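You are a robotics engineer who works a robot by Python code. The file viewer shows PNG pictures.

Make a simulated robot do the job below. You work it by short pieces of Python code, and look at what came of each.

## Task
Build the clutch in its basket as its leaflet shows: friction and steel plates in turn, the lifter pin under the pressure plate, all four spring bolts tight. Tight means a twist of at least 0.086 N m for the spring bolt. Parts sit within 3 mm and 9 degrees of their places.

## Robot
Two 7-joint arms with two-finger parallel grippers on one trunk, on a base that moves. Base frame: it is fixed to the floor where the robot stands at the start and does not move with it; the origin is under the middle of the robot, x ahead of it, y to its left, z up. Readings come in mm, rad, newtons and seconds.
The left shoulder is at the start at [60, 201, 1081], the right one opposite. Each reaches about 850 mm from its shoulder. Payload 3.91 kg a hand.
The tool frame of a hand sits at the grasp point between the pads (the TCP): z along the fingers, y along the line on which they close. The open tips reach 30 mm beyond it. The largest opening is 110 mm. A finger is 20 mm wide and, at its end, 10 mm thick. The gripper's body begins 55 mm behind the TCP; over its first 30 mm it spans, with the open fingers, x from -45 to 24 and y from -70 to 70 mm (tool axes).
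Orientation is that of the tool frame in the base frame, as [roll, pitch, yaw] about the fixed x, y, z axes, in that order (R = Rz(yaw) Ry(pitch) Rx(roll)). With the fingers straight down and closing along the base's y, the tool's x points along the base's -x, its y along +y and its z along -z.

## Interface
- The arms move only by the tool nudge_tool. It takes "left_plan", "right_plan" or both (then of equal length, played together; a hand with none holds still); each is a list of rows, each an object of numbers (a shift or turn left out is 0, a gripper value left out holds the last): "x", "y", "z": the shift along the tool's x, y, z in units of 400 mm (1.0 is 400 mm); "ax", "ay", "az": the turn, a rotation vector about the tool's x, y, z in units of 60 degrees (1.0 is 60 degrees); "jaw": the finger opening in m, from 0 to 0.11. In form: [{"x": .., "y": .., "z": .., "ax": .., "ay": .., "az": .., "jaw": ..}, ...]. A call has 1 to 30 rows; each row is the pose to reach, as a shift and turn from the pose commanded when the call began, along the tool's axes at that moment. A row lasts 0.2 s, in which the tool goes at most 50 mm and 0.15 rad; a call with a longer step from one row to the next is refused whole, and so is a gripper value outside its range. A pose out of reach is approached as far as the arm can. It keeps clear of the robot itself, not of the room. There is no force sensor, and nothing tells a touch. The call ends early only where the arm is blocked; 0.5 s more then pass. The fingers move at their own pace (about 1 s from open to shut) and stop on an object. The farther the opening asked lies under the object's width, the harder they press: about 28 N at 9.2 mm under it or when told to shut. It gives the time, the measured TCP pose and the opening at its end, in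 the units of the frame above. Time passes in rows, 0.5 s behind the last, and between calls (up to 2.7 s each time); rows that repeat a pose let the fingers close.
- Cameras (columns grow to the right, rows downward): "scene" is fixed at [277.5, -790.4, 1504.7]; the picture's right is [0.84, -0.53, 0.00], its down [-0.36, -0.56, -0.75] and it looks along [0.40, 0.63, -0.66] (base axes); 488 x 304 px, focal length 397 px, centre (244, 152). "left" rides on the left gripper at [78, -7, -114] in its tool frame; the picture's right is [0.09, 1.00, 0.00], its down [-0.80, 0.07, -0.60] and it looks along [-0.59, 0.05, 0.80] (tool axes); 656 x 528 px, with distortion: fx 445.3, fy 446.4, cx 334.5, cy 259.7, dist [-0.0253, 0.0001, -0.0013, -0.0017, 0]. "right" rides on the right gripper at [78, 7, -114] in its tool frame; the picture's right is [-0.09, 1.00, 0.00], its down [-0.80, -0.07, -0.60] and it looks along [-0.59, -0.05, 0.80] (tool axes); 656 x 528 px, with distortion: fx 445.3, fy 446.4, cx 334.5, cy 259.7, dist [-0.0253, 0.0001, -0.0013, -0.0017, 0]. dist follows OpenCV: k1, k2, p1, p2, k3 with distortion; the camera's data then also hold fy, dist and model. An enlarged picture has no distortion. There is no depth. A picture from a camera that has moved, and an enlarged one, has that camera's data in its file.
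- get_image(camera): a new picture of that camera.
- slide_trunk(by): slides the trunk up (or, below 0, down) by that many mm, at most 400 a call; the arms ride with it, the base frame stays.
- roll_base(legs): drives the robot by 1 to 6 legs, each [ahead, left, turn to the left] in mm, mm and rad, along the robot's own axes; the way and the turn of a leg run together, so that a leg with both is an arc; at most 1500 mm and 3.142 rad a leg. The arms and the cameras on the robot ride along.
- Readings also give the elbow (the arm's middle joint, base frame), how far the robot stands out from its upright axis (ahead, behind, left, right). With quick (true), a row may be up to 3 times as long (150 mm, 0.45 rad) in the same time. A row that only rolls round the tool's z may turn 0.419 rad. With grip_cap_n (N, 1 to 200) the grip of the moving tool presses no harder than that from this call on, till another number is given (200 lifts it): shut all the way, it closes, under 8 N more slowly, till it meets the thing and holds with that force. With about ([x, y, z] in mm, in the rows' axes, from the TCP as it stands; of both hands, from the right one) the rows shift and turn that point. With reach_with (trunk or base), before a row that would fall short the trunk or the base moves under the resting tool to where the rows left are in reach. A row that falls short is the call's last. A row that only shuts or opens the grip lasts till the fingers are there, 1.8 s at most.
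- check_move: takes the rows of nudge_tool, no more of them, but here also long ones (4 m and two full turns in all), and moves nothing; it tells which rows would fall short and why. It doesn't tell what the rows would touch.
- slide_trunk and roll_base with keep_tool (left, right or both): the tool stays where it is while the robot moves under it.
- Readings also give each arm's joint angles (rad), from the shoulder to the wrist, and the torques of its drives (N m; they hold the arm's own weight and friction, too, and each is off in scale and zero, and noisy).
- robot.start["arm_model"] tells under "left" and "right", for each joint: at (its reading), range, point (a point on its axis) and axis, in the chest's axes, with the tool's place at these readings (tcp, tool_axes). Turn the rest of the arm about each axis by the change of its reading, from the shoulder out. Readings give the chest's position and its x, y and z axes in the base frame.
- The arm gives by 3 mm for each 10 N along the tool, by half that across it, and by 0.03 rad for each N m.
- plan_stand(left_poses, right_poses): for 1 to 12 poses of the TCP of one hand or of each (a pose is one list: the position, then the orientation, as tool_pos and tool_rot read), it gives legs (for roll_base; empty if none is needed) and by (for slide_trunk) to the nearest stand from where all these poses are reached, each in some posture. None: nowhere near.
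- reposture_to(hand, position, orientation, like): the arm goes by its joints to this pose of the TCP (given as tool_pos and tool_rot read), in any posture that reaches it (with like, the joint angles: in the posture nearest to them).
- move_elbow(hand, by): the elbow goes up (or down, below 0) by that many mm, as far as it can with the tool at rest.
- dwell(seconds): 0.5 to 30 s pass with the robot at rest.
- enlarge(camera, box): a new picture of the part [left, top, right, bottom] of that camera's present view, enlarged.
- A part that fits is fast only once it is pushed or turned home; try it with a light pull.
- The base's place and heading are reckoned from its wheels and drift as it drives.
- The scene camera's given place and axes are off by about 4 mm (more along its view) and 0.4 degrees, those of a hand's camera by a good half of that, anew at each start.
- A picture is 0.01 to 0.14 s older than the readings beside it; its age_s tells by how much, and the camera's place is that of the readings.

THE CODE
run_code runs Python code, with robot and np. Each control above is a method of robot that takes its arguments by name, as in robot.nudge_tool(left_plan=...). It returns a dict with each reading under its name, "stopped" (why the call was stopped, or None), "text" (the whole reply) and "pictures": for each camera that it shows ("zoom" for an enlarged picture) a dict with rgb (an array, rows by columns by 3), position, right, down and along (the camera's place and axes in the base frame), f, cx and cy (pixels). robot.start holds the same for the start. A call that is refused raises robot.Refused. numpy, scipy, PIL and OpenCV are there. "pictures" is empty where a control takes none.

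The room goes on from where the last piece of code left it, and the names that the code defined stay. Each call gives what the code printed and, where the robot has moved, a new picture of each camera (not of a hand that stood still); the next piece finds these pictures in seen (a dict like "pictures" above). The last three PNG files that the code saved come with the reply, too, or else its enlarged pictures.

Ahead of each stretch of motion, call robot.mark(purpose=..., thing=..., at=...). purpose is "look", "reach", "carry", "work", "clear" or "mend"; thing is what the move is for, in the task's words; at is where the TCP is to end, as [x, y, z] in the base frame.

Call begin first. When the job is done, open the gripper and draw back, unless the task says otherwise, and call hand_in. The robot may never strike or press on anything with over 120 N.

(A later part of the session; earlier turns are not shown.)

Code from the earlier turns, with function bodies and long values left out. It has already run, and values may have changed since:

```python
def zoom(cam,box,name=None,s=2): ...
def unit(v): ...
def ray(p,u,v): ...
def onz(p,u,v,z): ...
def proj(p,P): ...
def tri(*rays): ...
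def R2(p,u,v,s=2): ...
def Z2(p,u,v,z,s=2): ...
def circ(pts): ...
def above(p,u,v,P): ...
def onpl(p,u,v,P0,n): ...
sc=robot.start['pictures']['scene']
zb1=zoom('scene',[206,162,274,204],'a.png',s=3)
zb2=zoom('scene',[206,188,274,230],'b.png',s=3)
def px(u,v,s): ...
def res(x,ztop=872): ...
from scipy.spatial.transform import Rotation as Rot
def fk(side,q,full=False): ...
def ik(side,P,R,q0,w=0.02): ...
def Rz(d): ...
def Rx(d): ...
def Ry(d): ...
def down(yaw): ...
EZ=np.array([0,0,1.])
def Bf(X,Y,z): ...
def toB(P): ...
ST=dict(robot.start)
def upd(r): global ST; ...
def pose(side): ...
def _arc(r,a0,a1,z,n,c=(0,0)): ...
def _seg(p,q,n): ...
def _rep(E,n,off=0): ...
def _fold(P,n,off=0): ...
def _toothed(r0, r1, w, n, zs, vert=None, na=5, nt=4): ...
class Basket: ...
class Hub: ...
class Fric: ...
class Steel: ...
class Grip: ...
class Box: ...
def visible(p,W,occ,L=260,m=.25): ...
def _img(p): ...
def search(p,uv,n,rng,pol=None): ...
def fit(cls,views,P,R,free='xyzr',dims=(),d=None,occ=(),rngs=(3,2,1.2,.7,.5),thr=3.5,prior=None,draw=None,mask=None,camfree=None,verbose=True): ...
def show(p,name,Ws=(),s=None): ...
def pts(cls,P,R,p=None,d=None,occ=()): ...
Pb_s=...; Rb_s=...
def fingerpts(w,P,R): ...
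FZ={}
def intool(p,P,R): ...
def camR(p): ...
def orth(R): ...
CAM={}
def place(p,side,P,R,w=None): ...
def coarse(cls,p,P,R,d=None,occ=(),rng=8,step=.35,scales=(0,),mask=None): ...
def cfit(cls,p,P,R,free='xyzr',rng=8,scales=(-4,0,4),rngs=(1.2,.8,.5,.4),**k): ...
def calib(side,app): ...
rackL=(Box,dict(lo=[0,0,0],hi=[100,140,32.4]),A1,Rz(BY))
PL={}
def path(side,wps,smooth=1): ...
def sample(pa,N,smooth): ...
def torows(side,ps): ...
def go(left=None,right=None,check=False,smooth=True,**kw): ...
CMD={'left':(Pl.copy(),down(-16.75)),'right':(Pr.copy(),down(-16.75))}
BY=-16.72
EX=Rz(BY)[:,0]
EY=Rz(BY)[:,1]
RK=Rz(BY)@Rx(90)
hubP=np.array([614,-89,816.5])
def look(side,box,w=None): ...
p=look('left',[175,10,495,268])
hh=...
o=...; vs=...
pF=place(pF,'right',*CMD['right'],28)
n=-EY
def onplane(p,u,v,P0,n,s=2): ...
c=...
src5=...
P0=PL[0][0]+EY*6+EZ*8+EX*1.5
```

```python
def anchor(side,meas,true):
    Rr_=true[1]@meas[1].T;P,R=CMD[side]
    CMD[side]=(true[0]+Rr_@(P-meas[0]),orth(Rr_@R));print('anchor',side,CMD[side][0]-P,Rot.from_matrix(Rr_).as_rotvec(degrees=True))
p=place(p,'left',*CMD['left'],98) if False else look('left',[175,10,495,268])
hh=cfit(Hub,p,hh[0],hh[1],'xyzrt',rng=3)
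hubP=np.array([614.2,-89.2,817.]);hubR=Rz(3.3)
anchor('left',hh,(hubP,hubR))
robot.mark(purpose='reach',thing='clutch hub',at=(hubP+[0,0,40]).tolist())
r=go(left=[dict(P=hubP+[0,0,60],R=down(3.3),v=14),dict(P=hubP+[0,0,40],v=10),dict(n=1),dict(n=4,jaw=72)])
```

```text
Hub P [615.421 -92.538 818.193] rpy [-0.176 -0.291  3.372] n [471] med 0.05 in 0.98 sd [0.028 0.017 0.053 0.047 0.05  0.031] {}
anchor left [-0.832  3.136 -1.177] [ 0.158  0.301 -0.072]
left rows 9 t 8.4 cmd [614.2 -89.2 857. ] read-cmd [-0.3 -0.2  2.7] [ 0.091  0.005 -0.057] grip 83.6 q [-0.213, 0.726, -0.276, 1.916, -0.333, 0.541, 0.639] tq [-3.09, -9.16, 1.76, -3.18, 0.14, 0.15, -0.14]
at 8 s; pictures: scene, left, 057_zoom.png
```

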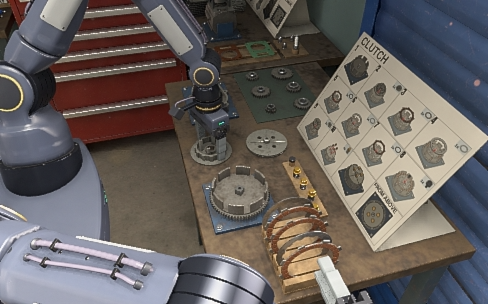

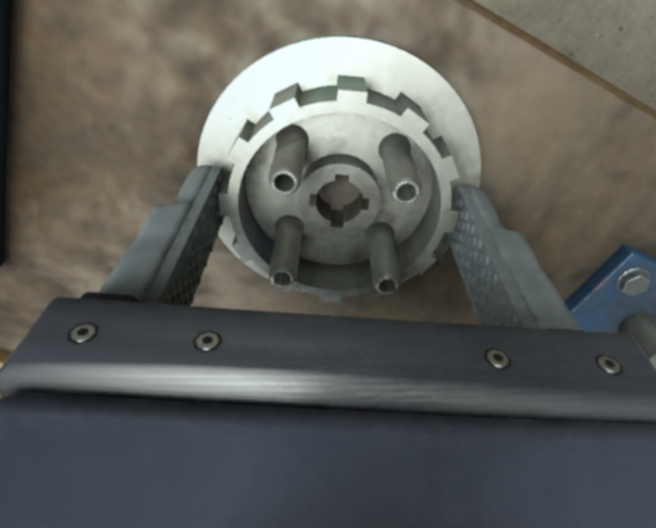

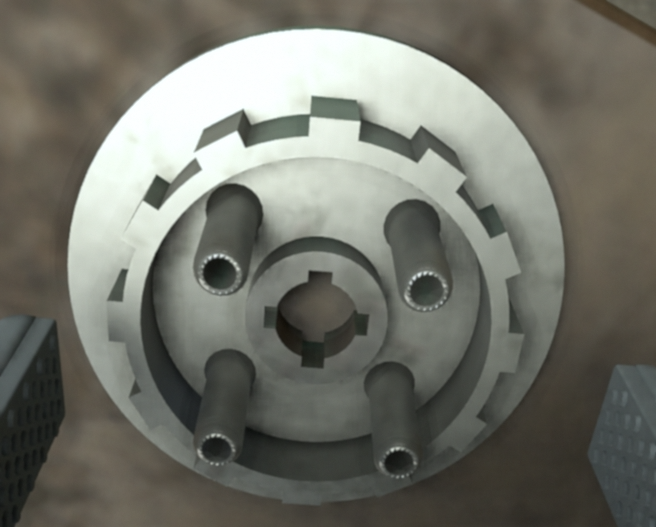

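```python
p=look('left',[180,25,520,300])
hh=fit(Hub,[p],hubP,hubR,'xyzrt',rngs=(1.5,1,.5,.4))
def inhand(side,o): P,R=CMD[side]; return R.T@(o[0]-P),R.T@o[1]
def toolfor(ih,P,R): Rt=R@ih[1].T; return P-Rt@ih[0],Rt
IH=inhand('left',hh);print(IH[0])
PB=np.array([585.0,-278.3,847.]);RB=Rz(BY)
T=toolfor(IH,PB+[0,0,31],RB)
robot.mark(purpose='carry',thing='clutch hub',at=T[0].tolist())
r=go(left=[dict(P=CMD['left'][0]+[0,0,15],v=15),dict(P=CMD['left'][0]+EZ*78-EY*20,v=36),dict(P=T[0]+[0,0,18],R=T[1],v=38),dict(P=T[0],v=12)])
```

```text
Hub P [614.03  -89.118 816.441] rpy [-0.038 -0.028  3.422] n [416] med 0.05 in 0.97 sd [0.028 0.02  0.049 0.056 0.048 0.034] {}
[ 0.165  0.091 40.559]
left rows 10 t 10.9 cmd [ 585.142 -278.467  918.559] read-cmd [ 0.158 -1.633  4.041] [ 0.109 -0.421  0.422] grip 83.6 q [-0.543, 0.848, -0.113, 1.627, -0.312, 0.846, 0.693] tq [-3.86, -11.66, 2.04, -4.47, 0.07, 0.13, -0.05]
at 11 s; pictures: scene, left, 060_zoom.png
```

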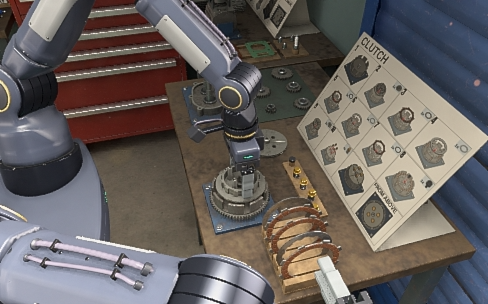

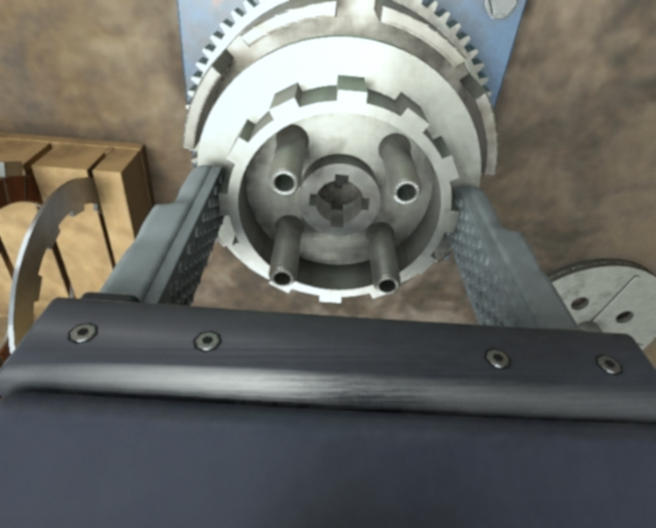

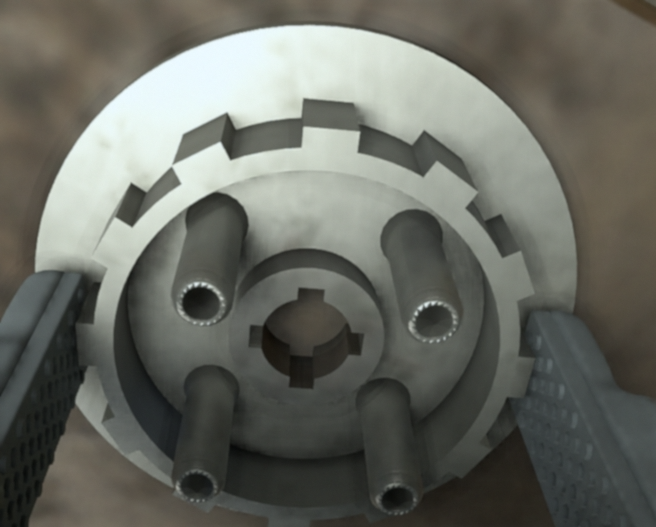

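```python
sb=fit(Basket,[zb1,zb2],Pb_s,Rb_s,'xyzrt',rngs=(.8,.5))
SR=RB@sb[1].T;SPc=PB+SR@(np.array(zb1['position'])-sb[0])
def splace(p):
    q={k:v for k,v in p.items() if k!='occ'};q['position']=SPc
    for k in('right','down','along'):q[k]=SR@np.array(p[k])
    return q
def slook(box): return splace(zoom('scene',box))
def sbox(P,w=81):
    u,v=proj(splace(sc),P)[0];h=w*304/488;return [int(round(x)) for x in(u-w/2,v-h/2,u+w/2,v+h/2)]
p=look('left',[160,0,530,300])
hh=fit(Hub,[p],PB+[0,0,31],RB,'xyzrt',rngs=(1,.5,.4))
hocc=[(Hub,Hub.d,hh[0],hh[1])]
bb=cfit(Basket,p,PB,RB,'xyzrt',occ=hocc,scales=(-4,-2,0,2,4,6))
show(p,'a.png',[pts(Hub,hh[0],hh[1],p),pts(Basket,bb[0],bb[1],p,occ=hocc)])
anchor('left',bb,(PB,RB))
IH=(IH[0],IH[1])
rel=(bb[1].T@(hh[0]-bb[0]),bb[1].T@hh[1]);print('hub in basket frame',rel[0],Rot.from_matrix(rel[1]).as_rotvec(degrees=True))
hw=(PB+RB@rel[0],RB@rel[1]);IH=inhand('left',hw);print(IH[0])
ps=slook(sbox(PB+[0,0,30]));ps['occ']=[(Grip,dict(w=84),*CMD['left'])]
hs=cfit(Hub,ps,hw[0],hw[1],'xyr',scales=(0,),rng=3,draw=['b.png']);print(RB.T@(hs[0]-PB))
```

```text
Basket P [ 591.847 -275.426  847.366] rpy [ -0.148  -0.033 -16.77 ] n [387, 237] med 0.08 in 0.94 sd [0.126 0.205 0.25  0.042 0.039 0.024] {}
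Hub P [ 585.005 -278.313  878.06 ] rpy [  0.012  -0.013 -16.718] n [419] med 0.05 in 0.97 sd [0.031 0.02  0.049 0.052 0.046 0.035] {}
Basket P [ 583.687 -277.443  847.768] rpy [ -0.081   0.678 -17.035] n [166] med 0.10 in 0.76 sd [0.046 0.041 0.109 0.114 0.095 0.049] {}
anchor left [ 0.488 -0.704 -0.754] [-0.119 -0.672  0.315]
hub in basket frame [ 1.157 -0.489 30.308] [ 0.091 -0.691  0.317]
[ 0.156  0.08  40.499]
Hub P [ 586.249 -280.112  876.669] rpy [  0.087  -0.692 -16.237] n [277] med 0.18 in 0.65 sd [0.037 0.055 0.09 ] {}
[ 1.718 -1.376 29.669]
at 11 s; pictures: a.png, b.png
```

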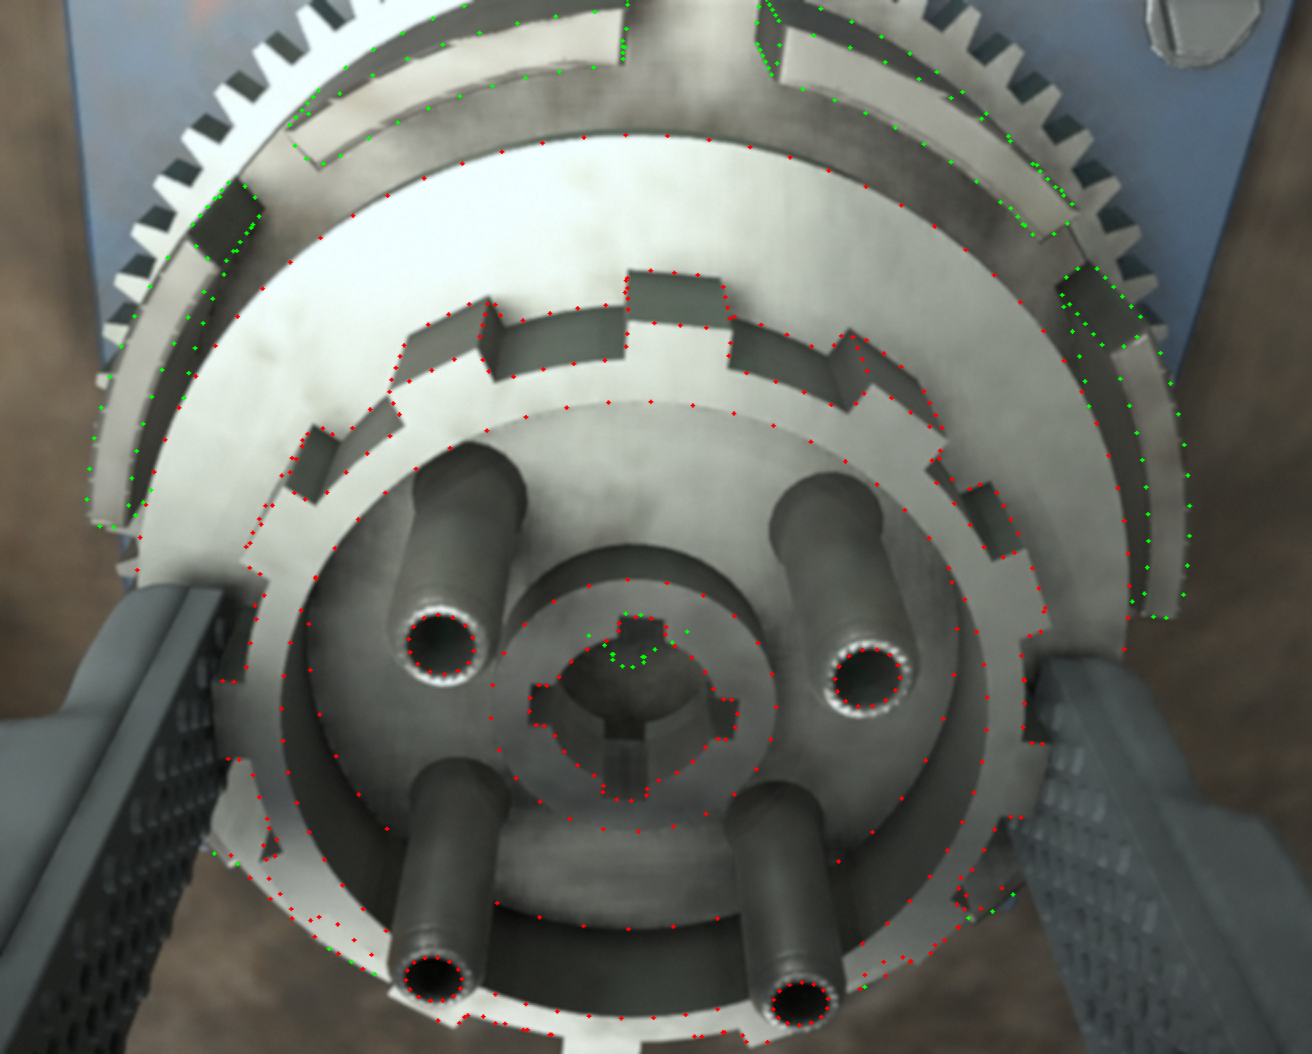

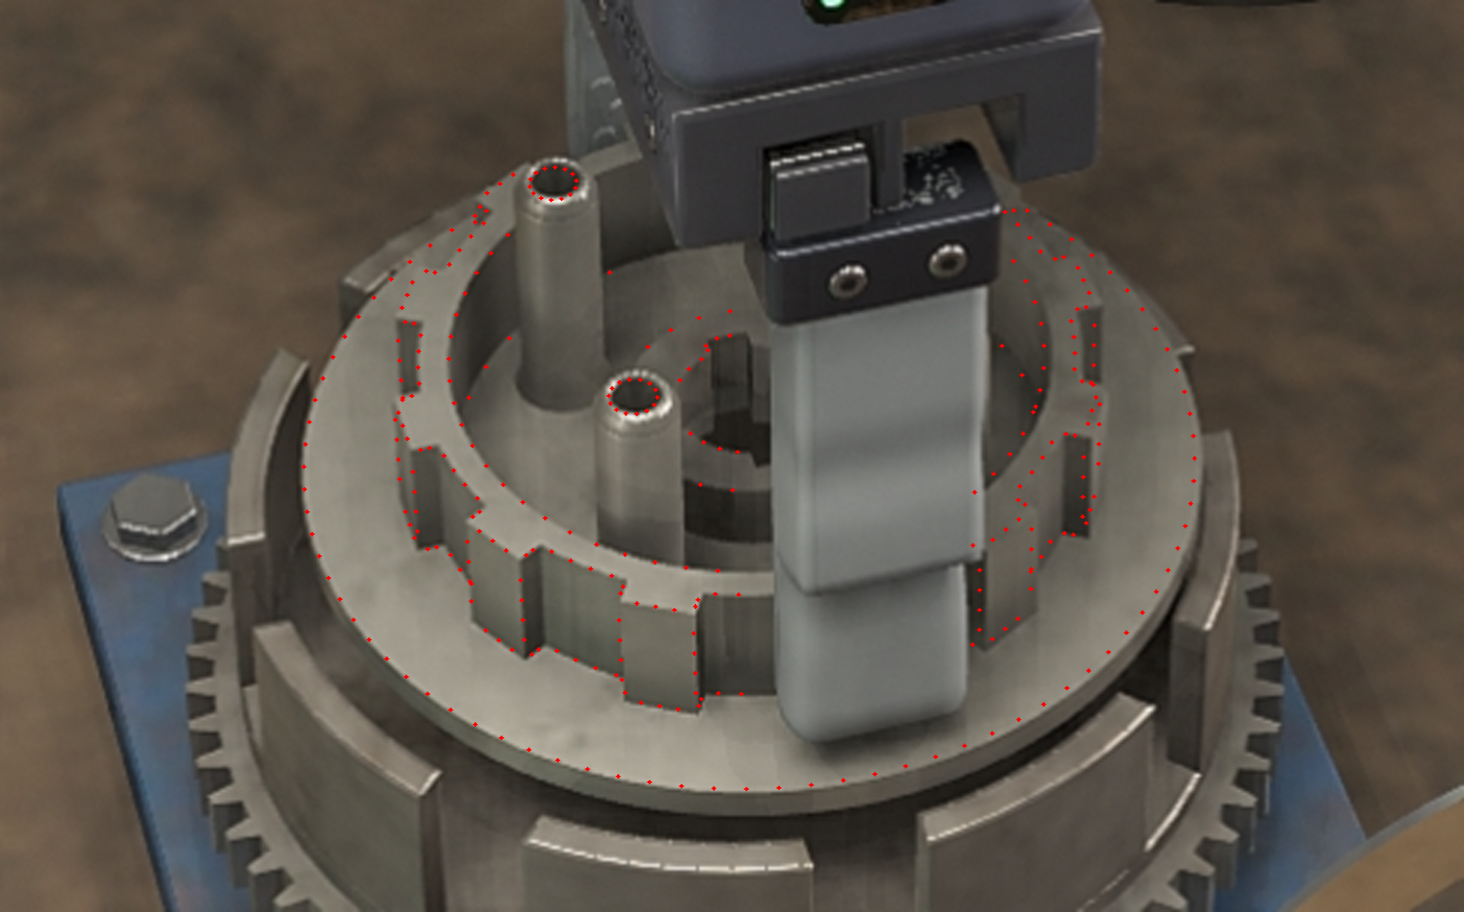

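```python
Bd0=dict(Basket.d)
for s_ in (1,.996,.992,.988):
    d_={k:v*s_ for k,v in Bd0.items()}
    b_=fit(Basket,[p],p['position']+(bb[0]-p['position'])*s_,bb[1],'xyzrt',d=d_,occ=hocc,rngs=(.5,.4),verbose=False)
    r1=b_[1].T@(hh[0]-b_[0])
    sb_=(SPc+(PB-SPc)*s_,RB)
    h_=fit(Hub,[ps],SPc+(hs[0]-SPc)*.993,hs[1],'xyzrt',rngs=(.6,.5,.4),verbose=(s_==1))
    print(s_,r1,RB.T@(h_[0]-sb_[0]),Rot.from_matrix(RB.T@h_[1]).as_rotvec(degrees=True))
```

```text
Hub P [ 582.954 -286.123  883.639] rpy [  0.044  -0.344 -16.28 ] n [304] med 0.04 in 0.97 sd [0.152 0.254 0.293 0.071 0.058 0.053] {}
1 [ 1.157 -0.483 30.313] [ 0.291 -8.081 36.639] [ 0.045 -0.344  0.441]
0.996 [ 1.479 -0.443 29.571] [ 0.899 -5.739 34.015] [ 0.045 -0.344  0.441]
0.992 [ 1.801 -0.403 28.838] [ 1.507 -3.397 31.391] [ 0.045 -0.344  0.441]
0.988 [ 2.122 -0.363 28.112] [ 2.115 -1.055 28.768] [ 0.045 -0.344  0.441]
at 11 s; pictures: none, as the robot has not moved
```

```python
s_=.987
Basket.d={k:v*s_ for k,v in Bd0.items()};print(Basket.d)
for cls in(Fric,Steel): cls.d={k:(v*s_ if k not in('g','t','tl') else v) for k,v in cls.d.items()}
sb=fit(Basket,[zb1,zb2],zb1['position']+(sb[0]-zb1['position'])*s_,sb[1],'xyzrt',rngs=(.8,.5))
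PB=np.array([585.0,-278.3,850.])
SR=RB@sb[1].T;SPc=PB+SR@(np.array(zb1['position'])-sb[0])
def relto(a,b): return a[1].T@(b[0]-a[0]),a[1].T@b[1]
def comp(a,b): return a[0]+a[1]@b[0],a[1]@b[1]
def rv(R): return Rot.from_matrix(R).as_rotvec(degrees=True)
p=place(p,'left',*CMD['left'],84)
hw=comp(CMD['left'],IH)
Rt=Rot.from_rotvec(RB@np.array([.05,-.37,.4]),degrees=True).as_matrix()
bb=cfit(Basket,p,PB,hw[1]@Rot.from_rotvec([-.05,.37,-.4],degrees=True).as_matrix(),'xyzr',occ=[(Hub,Hub.d,*hw)],rng=3,scales=(-2,0,2))
anchor('left',bb,(PB,RB));hw=comp(CMD['left'],IH);r_=relto((PB,RB),hw);print(r_[0],rv(r_[1]))
ps=splace(zoom('scene',sbox(PB+[0,0,28])));ps['occ']=[(Grip,dict(w=84),*CMD['left'])]
hs=fit(Hub,[ps],hw[0],hw[1],'xyzrt',rngs=(1,.6,.4));r_=relto((PB,RB),hs);print(r_[0],rv(r_[1]))
T=toolfor(IH,PB+[0,0,16.5],RB)
robot.mark(purpose='carry',thing='clutch hub',at=T[0].tolist())
r=go(left=[dict(P=T[0]+[0,0,4],R=T[1],v=5),dict(P=T[0],v=3)])
```

```text
{'ri': 56.3014375672318, 'ro': 60.648125101014756, 'sw': 13.828212556174156, 'h': 24.86882279650732, 'rs': 8.356409417526041, 'rk': 10.389678578216499, 'kw': 3.7852961713748248, 'hs': 14.20355430349353, 'rh': 3.4964359617157537}
Basket P [ 587.77  -282.106  855.896] rpy [ -0.153  -0.033 -16.77 ] n [387, 237] med 0.08 in 0.94 sd [0.125 0.204 0.249 0.042 0.039 0.024] {}
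Basket P [ 584.053 -278.142  849.488] rpy [  0.042  -0.321 -16.706] n [166] med 0.12 in 0.72 sd [0.03  0.03  0.123 0.043] {}
anchor left [ 1.328 -0.22   0.501] [ 0.052  0.319 -0.014]
[ 2.265 -0.347 27.807] [ 0.05  -0.37   0.303]
Hub P [ 587.012 -279.436  878.146] rpy [  0.032  -0.333 -16.273] n [303] med 0.04 in 0.97 sd [0.155 0.259 0.299 0.068 0.058 0.054] {}
[ 2.254 -0.509 28.146] [ 0.033 -0.332  0.447]
left rows 4 t 11.9 cmd [ 585.148 -278.448  906.999] read-cmd [-0.448 -1.052  3.701] [ 0.112  0.343 -0.207] grip 83.6 q [-0.529, 0.873, -0.108, 1.628, -0.311, 0.829, 0.681] tq [-4.55, -11.09, 2.22, -4.44, 0.02, 0.04, -0.03]
at 12 s; pictures: scene, left, 065_zoom.png
```

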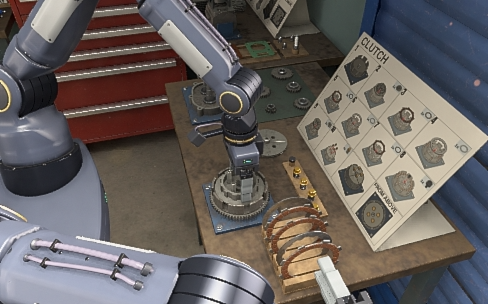

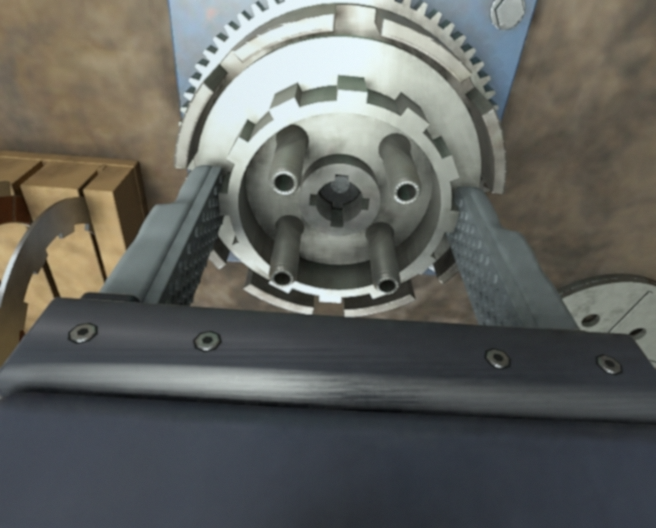

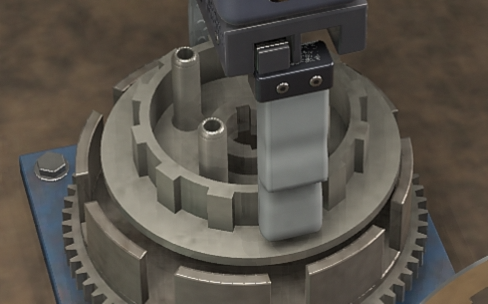

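```python
def meas_hub(box=[150,0,540,310],draw=True):
    global IH
    p=look('left',box);hw=comp(CMD['left'],IH)
    hh=fit(Hub,[p],hw[0],hw[1],'xyzrt',rngs=(1,.5,.4));IH=inhand('left',hh);hocc=[(Hub,Hub.d,hh[0],hh[1])]
    ps=slook(sbox(hw[0]));ps['occ']=[(Grip,dict(w=84),*CMD['left'])]
    hs=fit(Hub,[ps],hw[0],hw[1],'xyzrt',rngs=(1.5,1,.6,.4),occ=[(Basket,Basket.d,PB,RB)]);r2=relto((PB,RB),hs)
    bb=cfit(Basket,p,PB,hh[1]@r2[1].T,'xyzr',occ=hocc,rng=3,scales=(-2,0,2))
    r1=relto(bb,hh);print('hand ',r1[0],rv(r1[1]),'IH',IH[0]);print('scene',r2[0],rv(r2[1]))
    if draw: show(p,'a.png',[pts(Hub,hh[0],hh[1],p),pts(Basket,bb[0],bb[1],p,occ=hocc)]);show(ps,'b.png',[pts(Hub,hs[0],hs[1],ps,occ=[(Basket,Basket.d,PB,RB)])])
    return bb,r1,r2
bb,r1,r2=meas_hub()
```

```text
Hub P [ 584.983 -278.29   866.517] rpy [ -0.012  -0.01  -16.725] n [420] med 0.05 in 0.97 sd [0.03  0.019 0.048 0.049 0.046 0.037] {}
Hub P [ 584.87  -278.643  866.771] rpy [ -0.193   0.403 -16.812] n [290] med 0.04 in 0.98 sd [0.154 0.251 0.292 0.066 0.052 0.05 ] {}
Basket P [ 585.218 -277.833  850.442] rpy [  0.18   -0.413 -16.558] n [228] med 0.10 in 0.72 sd [0.027 0.024 0.086 0.028] {}
hand  [ 0.02  -0.454 16.077] [-0.192  0.403 -0.168] IH [ 0.175  0.085 40.482]
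scene [-0.025 -0.366 16.771] [-0.192  0.403 -0.091]
at 12 s; pictures: a.png, b.png
```

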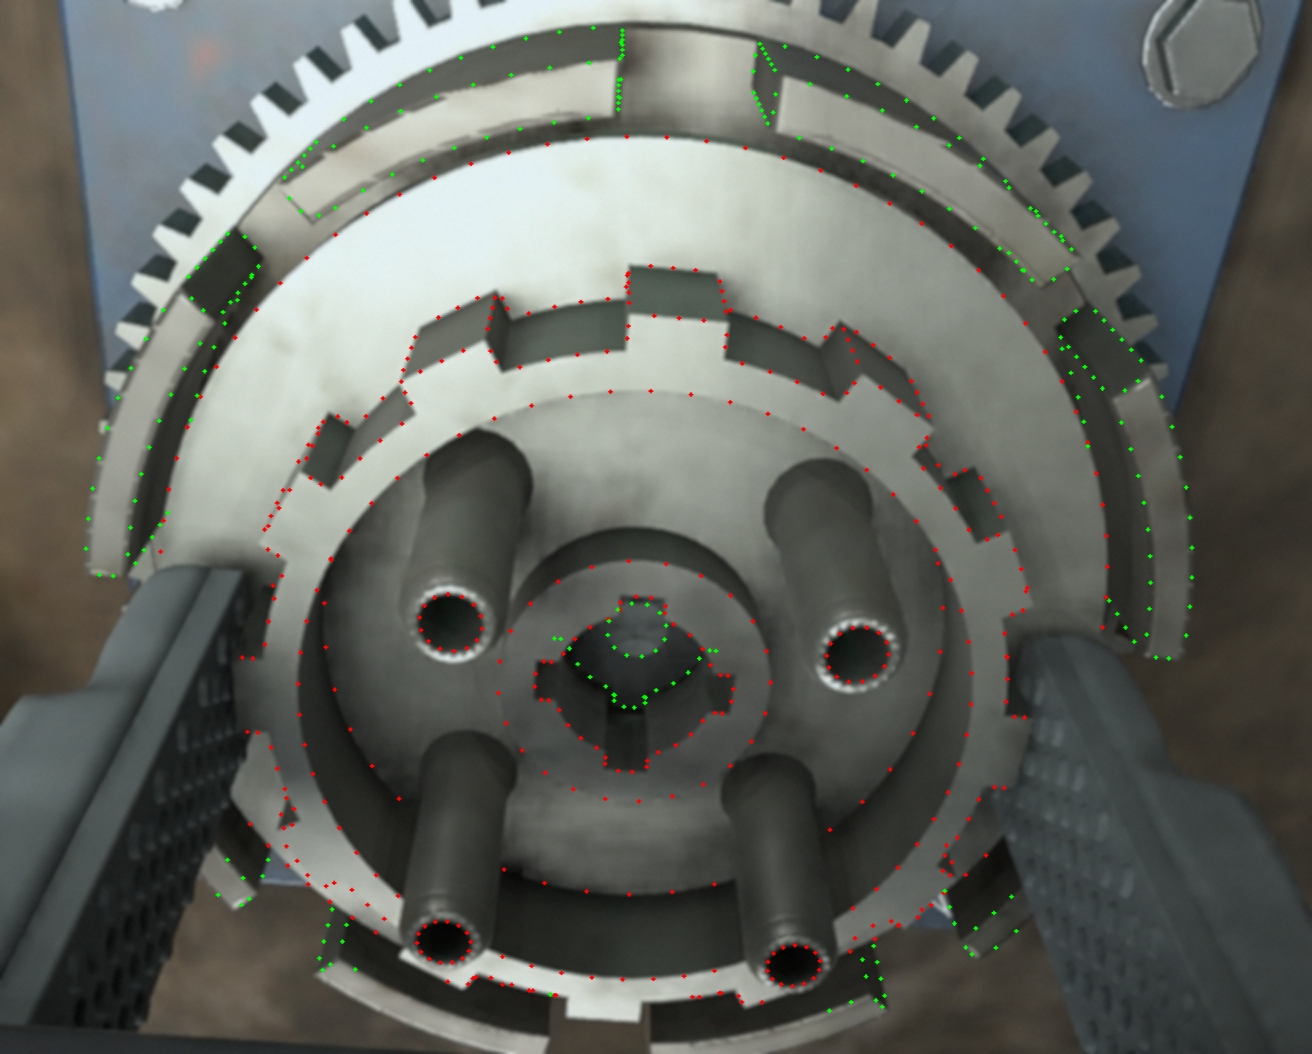

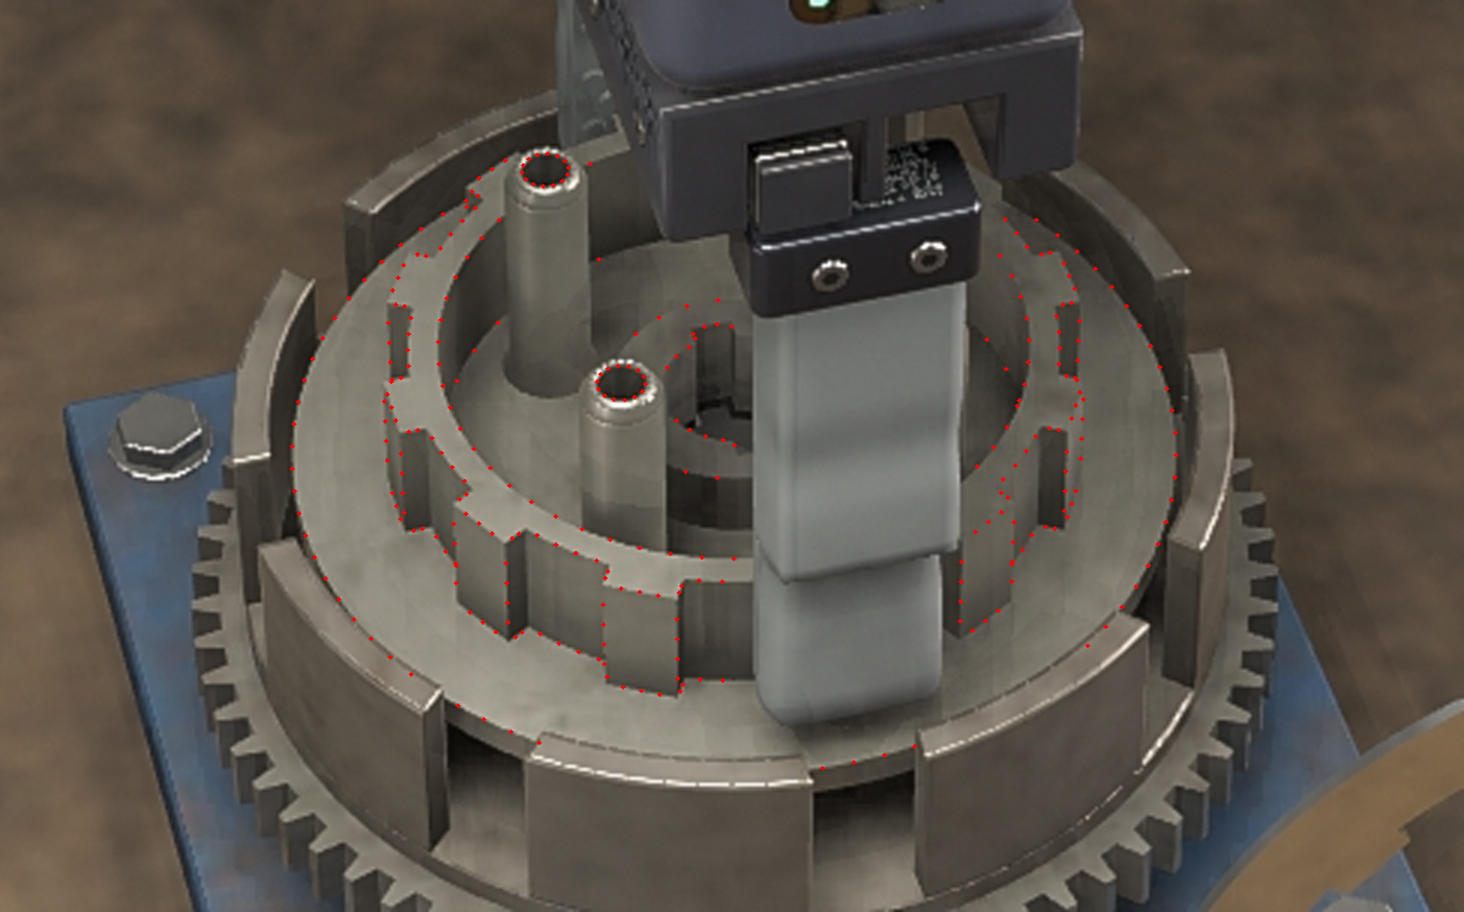

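```python
P,R=CMD['left']
robot.mark(purpose='carry',thing='clutch hub',at=(P+EY*.35-EZ*18).tolist())
r=go(left=[dict(P=P+EY*.35-EZ*1,n=1),dict(P=P+EY*.35-EZ*8,v=3.5)])
bb,r1,r2=meas_hub(draw=False)
```

```text
left rows 4 t 13.1 cmd [ 585.249 -278.113  898.999] read-cmd [-0.649 -0.887  4.201] [ 0.047  0.362 -0.207] grip 83.6 q [-0.522, 0.885, -0.11, 1.632, -0.312, 0.81, 0.679] tq [-3.67, -11.28, 1.28, -4.7, -0.21, 0.05, -0.06]
Hub P [ 585.085 -277.948  858.492] rpy [  0.007   0.009 -16.723] n [423] med 0.05 in 0.97 sd [0.03  0.019 0.048 0.052 0.047 0.037] {}
Hub P [ 585.199 -278.162  858.928] rpy [ -0.264   0.479 -16.818] n [270] med 0.05 in 0.99 sd [0.173 0.289 0.336 0.068 0.055 0.051] {}
Basket P [ 584.996 -278.303  849.891] rpy [  0.27   -0.471 -16.579] n [226] med 0.13 in 0.73 sd [0.031 0.025 0.086 0.028] {}
hand  [0.055 0.406 8.6  ] [-0.264  0.479 -0.145] IH [ 0.176  0.092 40.506]
scene [0.151 0.189 8.928] [-0.264  0.479 -0.097]
at 13 s; pictures: scene, left, 071_zoom.png, 072_zoom.png
```

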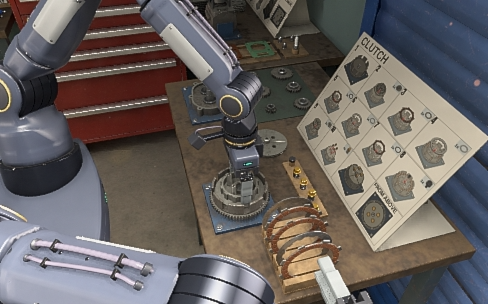

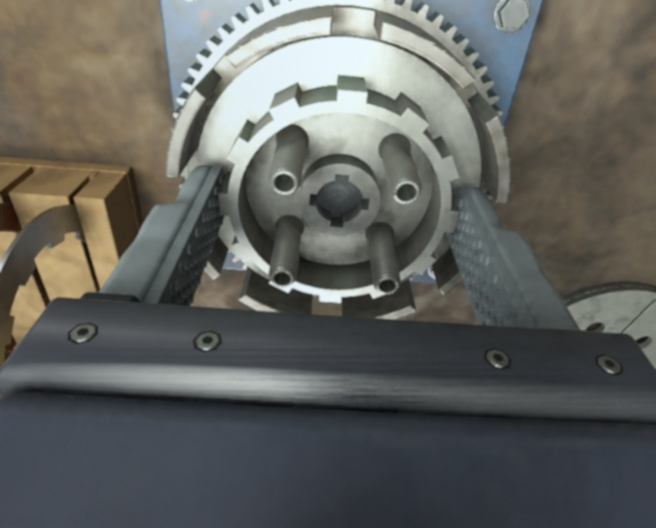

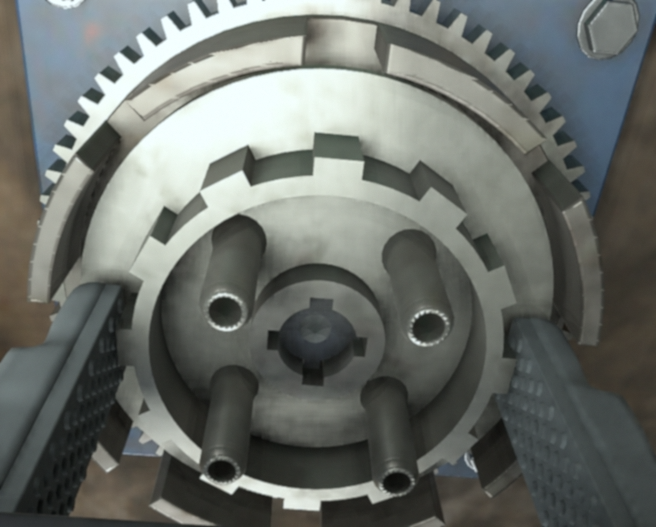

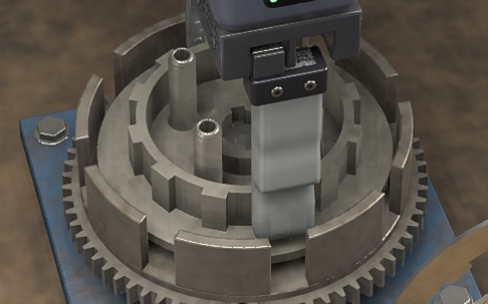

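```python
P,R=CMD['left']
robot.mark(purpose='carry',thing='clutch hub',at=(P-EZ*11).tolist())
r=go(left=[dict(P=P-EY*.15-EZ*11,v=4)])
bb,r1,r2=meas_hub(draw=True)
```

```text
left rows 4 t 14.0 cmd [ 585.206 -278.257  887.999] read-cmd [-0.706 -2.143  7.701] [ 0.083  0.052 -0.093] grip 83.6 q [-0.525, 0.902, -0.115, 1.634, -0.316, 0.791, 0.686] tq [-2.77, -9.23, 2.38, -2.97, 0.42, -0.2, -0.17]
Hub P [ 585.136 -278.113  847.464] rpy [  0.007  -0.315 -16.717] n [423] med 0.06 in 0.95 sd [0.032 0.02  0.05  0.053 0.048 0.037] {}
Hub P [ 585.492 -278.649  852.074] rpy [  3.791  -2.596 -16.857] n [200] med 0.16 in 0.73 sd [0.313 0.494 0.574 0.202 0.18  0.109] {}
Basket P [ 583.941 -278.816  846.383] rpy [ -3.774   2.296 -16.577] n [187] med 0.15 in 0.68 sd [0.038 0.029 0.118 0.062] {}
hand  [0.9   0.939 1.183] [ 3.783 -2.606 -0.226] IH [ 0.079  0.098 40.534]
scene [ 0.572 -0.193  2.074] [ 3.787 -2.6   -0.051]
at 14 s; pictures: scene, left, a.png, b.png
```

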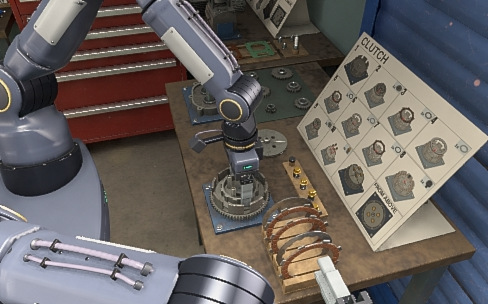

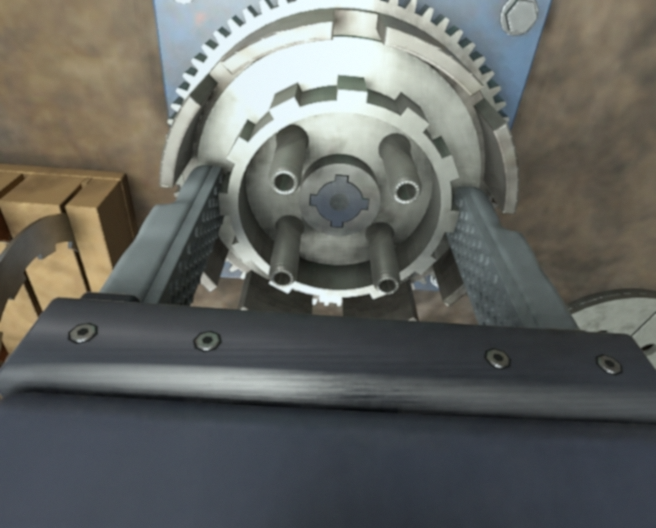

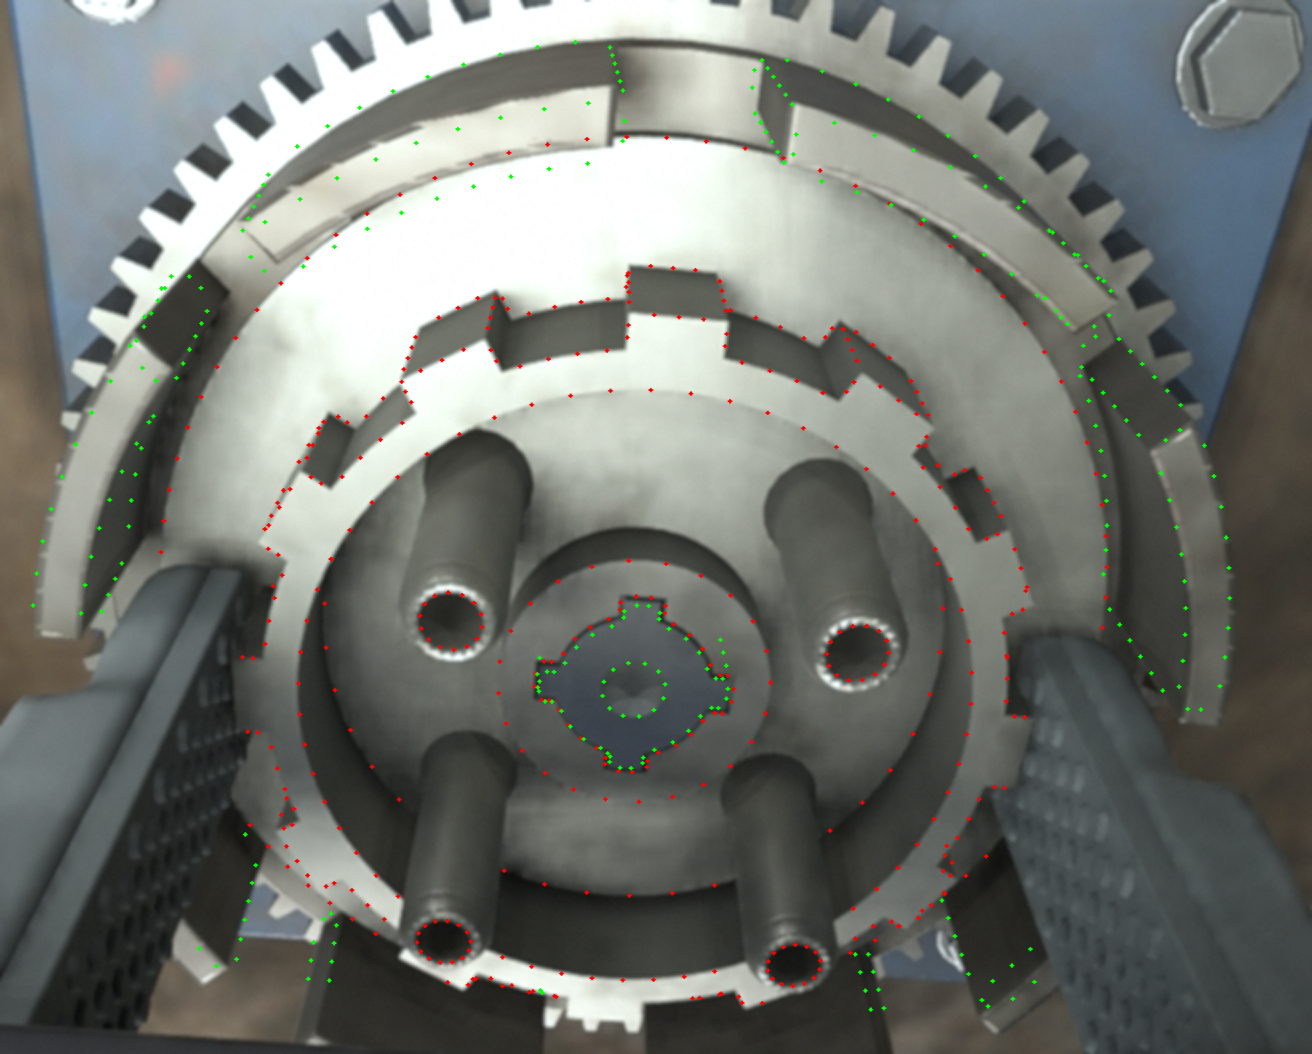

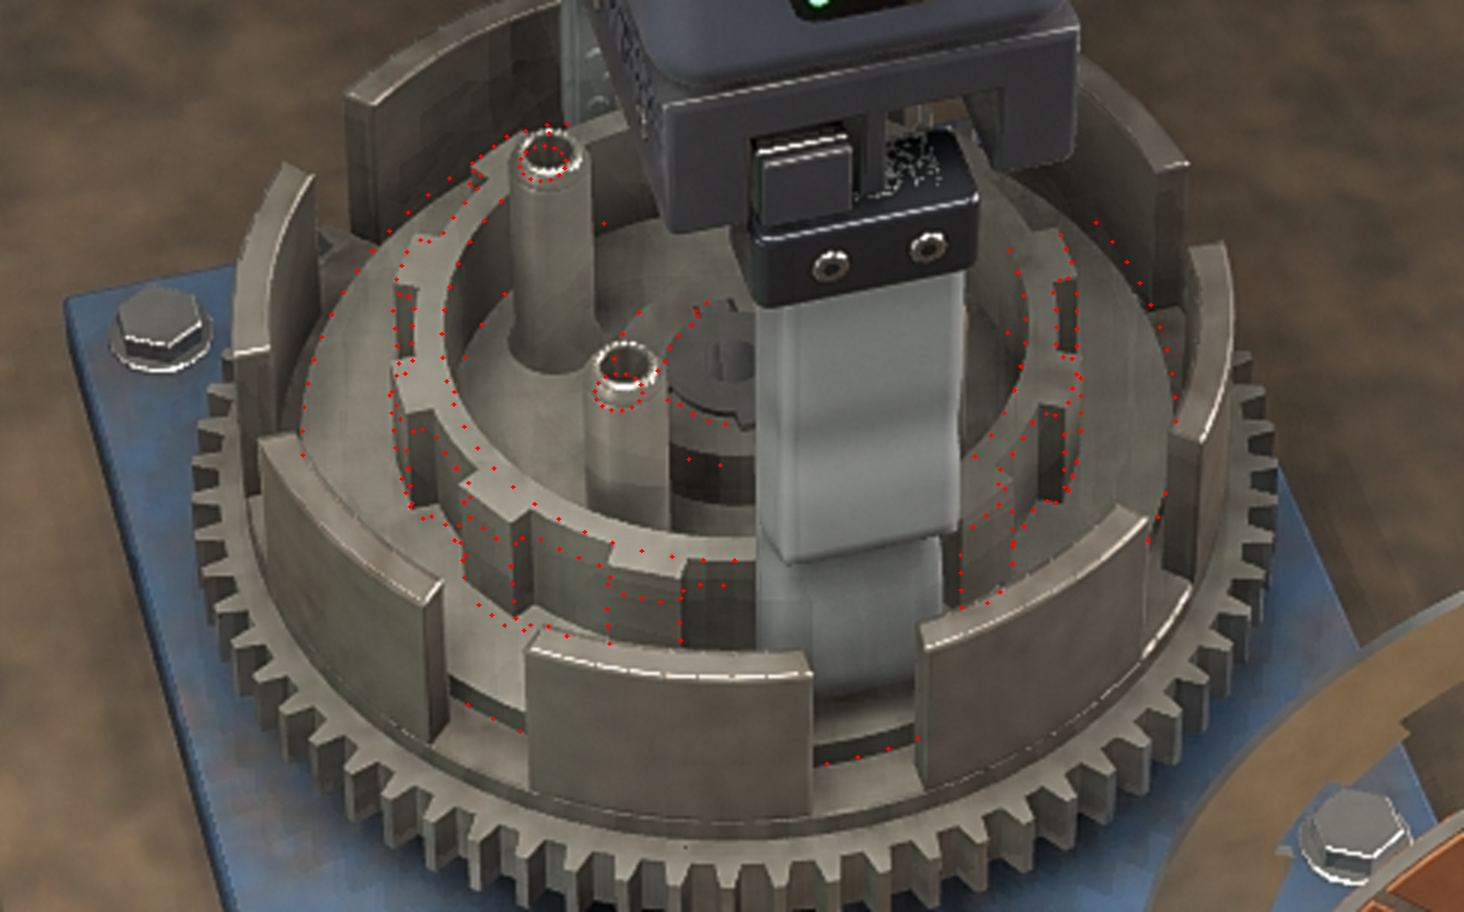

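```python
ps=slook(sbox(PB+[0,0,10]));ps['occ']=[(Grip,dict(w=84),CMD['left'][0]+[0,0,3.5],CMD['left'][1])]
bocc=[(Basket,Basket.d,PB,RB)]
hs=cfit(Hub,ps,PB+[0,0,1.5],RB,'xyzrt',occ=bocc,rng=2,scales=(0,),draw=['a.png']);r2=relto((PB,RB),hs);print(r2[0],rv(r2[1]))
fit(Hub,[ps],PB+[0,0,1.3],RB,'z',occ=bocc,rngs=(.8,.5))
fit(Basket,[ps],PB,RB,'xy',occ=[(Hub,Hub.d,hs[0],hs[1])],rngs=(.8,.5))
p=look('left',[150,0,540,310]);hw=comp(CMD['left'],IH)
bb=cfit(Basket,p,hw[0]-[0,0,1.5],hw[1],'xyzr',occ=[(Hub,Hub.d,*hw)],rng=2,scales=(-1,0,1));r1=relto(bb,hw);print(r1[0],rv(r1[1]))
z=zoom('scene',[236,200,262,216],'b.png')
```

```text
Hub P [ 585.171 -278.646  851.869] rpy [ -0.088   0.022 -16.725] n [267] med 0.05 in 0.97 sd [0.185 0.307 0.361 0.07  0.057 0.053] {}
[ 0.263 -0.283  1.869] [-0.088  0.022 -0.005]
Hub P [ 585.    -278.3    851.741] rpy [  0.     0.   -16.72] n [264] med 0.18 in 0.71 sd [0.046] {}
Basket P [ 585.173 -278.123  850.   ] rpy [  0.     0.   -16.72] n [293] med 0.10 in 0.89 sd [0.033 0.04 ] {}
Basket P [ 584.879 -278.147  846.261] rpy [  0.007  -0.315 -16.67 ] n [268] med 0.10 in 0.78 sd [0.028 0.022 0.08  0.031] {}
[0.243 0.106 1.202] [-0.     0.    -0.047]
at 14 s; pictures: a.png, b.png
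```

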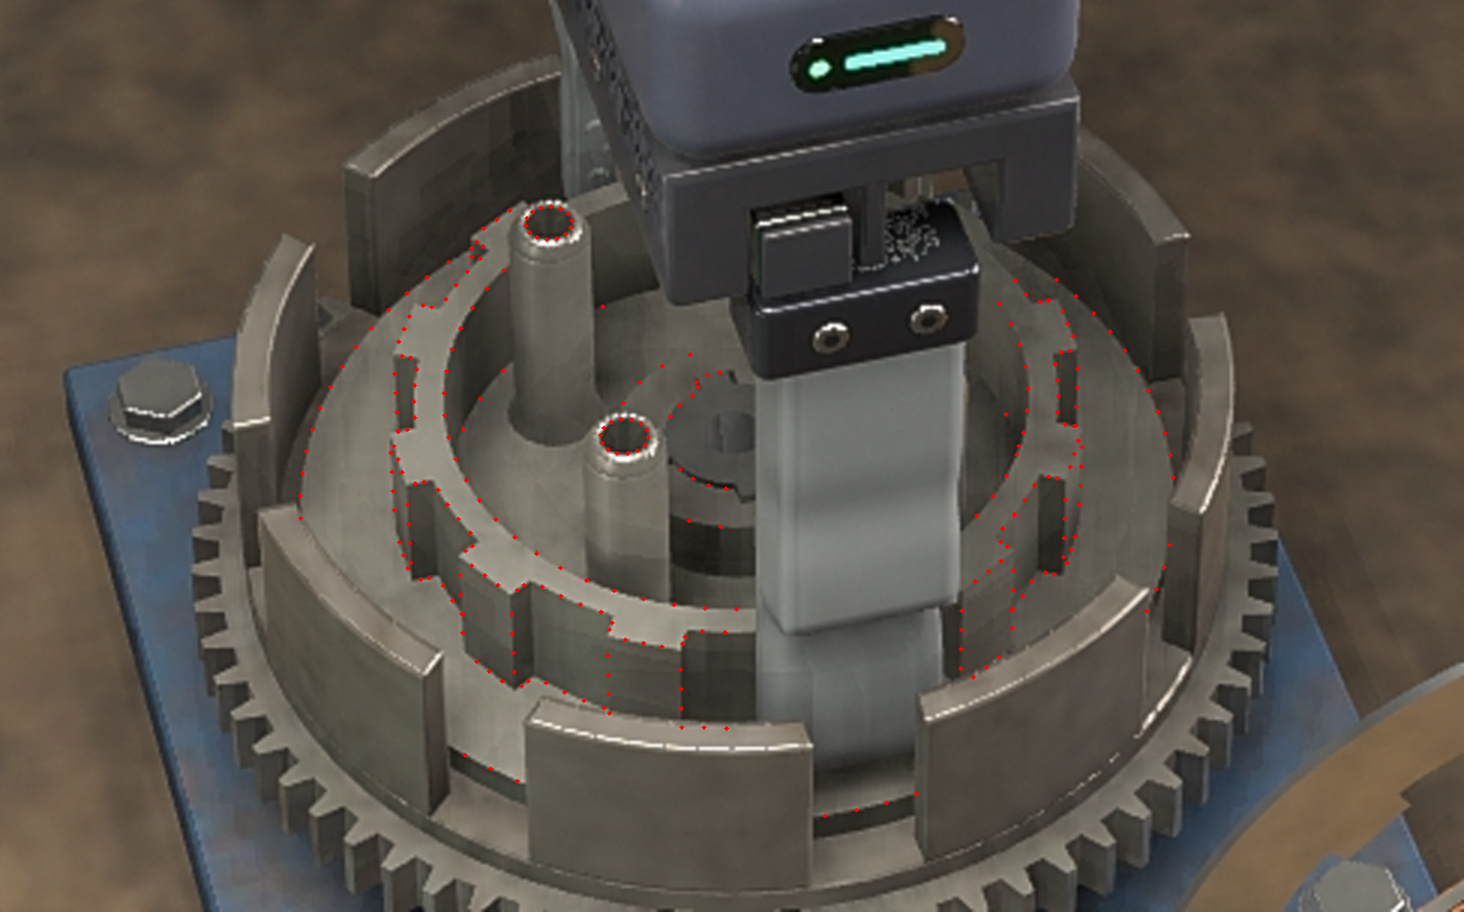

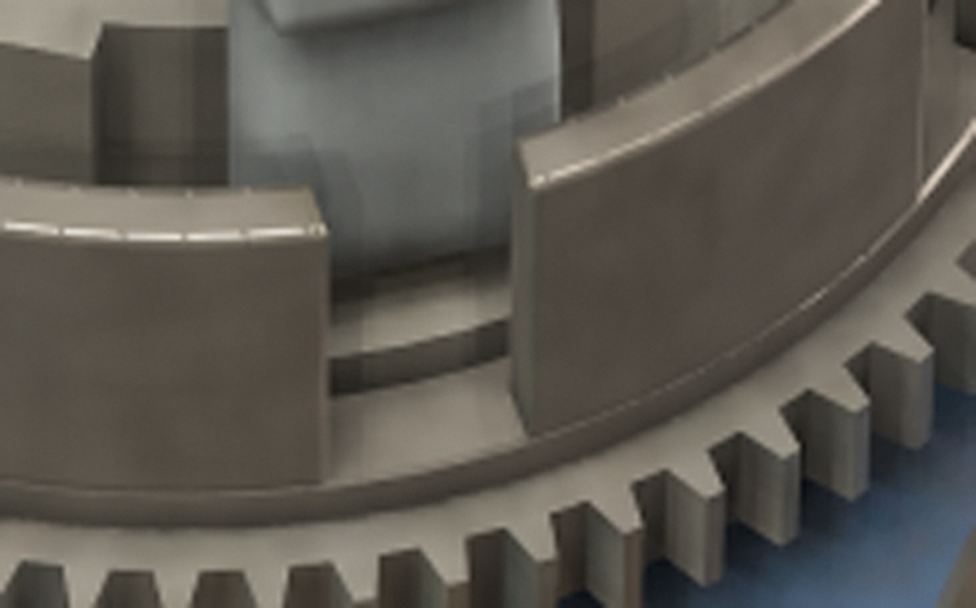

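```python
P,R=CMD['left']
robot.mark(purpose='work',thing='clutch hub',at=(P-EZ*4).tolist())
r=go(left=[dict(P=P-EZ*4,v=3)])
ps=slook(sbox(PB+[0,0,10]));ps['occ']=[(Grip,dict(w=84),CMD['left'][0]+[0,0,7],CMD['left'][1])]
hs=cfit(Hub,ps,PB+[0,0,1.5],RB,'xyzrt',occ=bocc,rng=2,scales=(0,));r2=relto((PB,RB),hs);print(r2[0],rv(r2[1]))
p=look('left',[150,0,540,310]);hh=fit(Hub,[p],*comp(CMD['left'],IH),'xyzrt',rngs=(1,.5,.4));print(inhand('left',hh)[0])
```

```text
left rows 3 t 14.8 cmd [ 585.206 -278.257  883.999] read-cmd [-0.806 -2.543 11.601] [ 0.117  0.162 -0.093] grip 83.6 q [-0.525, 0.906, -0.117, 1.63, -0.318, 0.791, 0.686] tq [-1.77, -5.01, 0.68, -0.96, 0.08, -0.35, -0.1]
Hub P [ 585.23  -278.879  851.641] rpy [  0.012  -0.028 -16.808] n [260] med 0.04 in 0.98 sd [0.174 0.289 0.34  0.07  0.06  0.055] {}
[ 0.387 -0.488  1.641] [ 0.012 -0.028 -0.088]
Hub P [ 585.1   -278.099  843.593] rpy [ -0.024  -0.184 -16.708] n [421] med 0.06 in 0.95 sd [0.033 0.02  0.051 0.053 0.048 0.037] {}
[ 0.118  0.101 40.406]
at 15 s; pictures: scene, 082_zoom.png, 083_zoom.png
```

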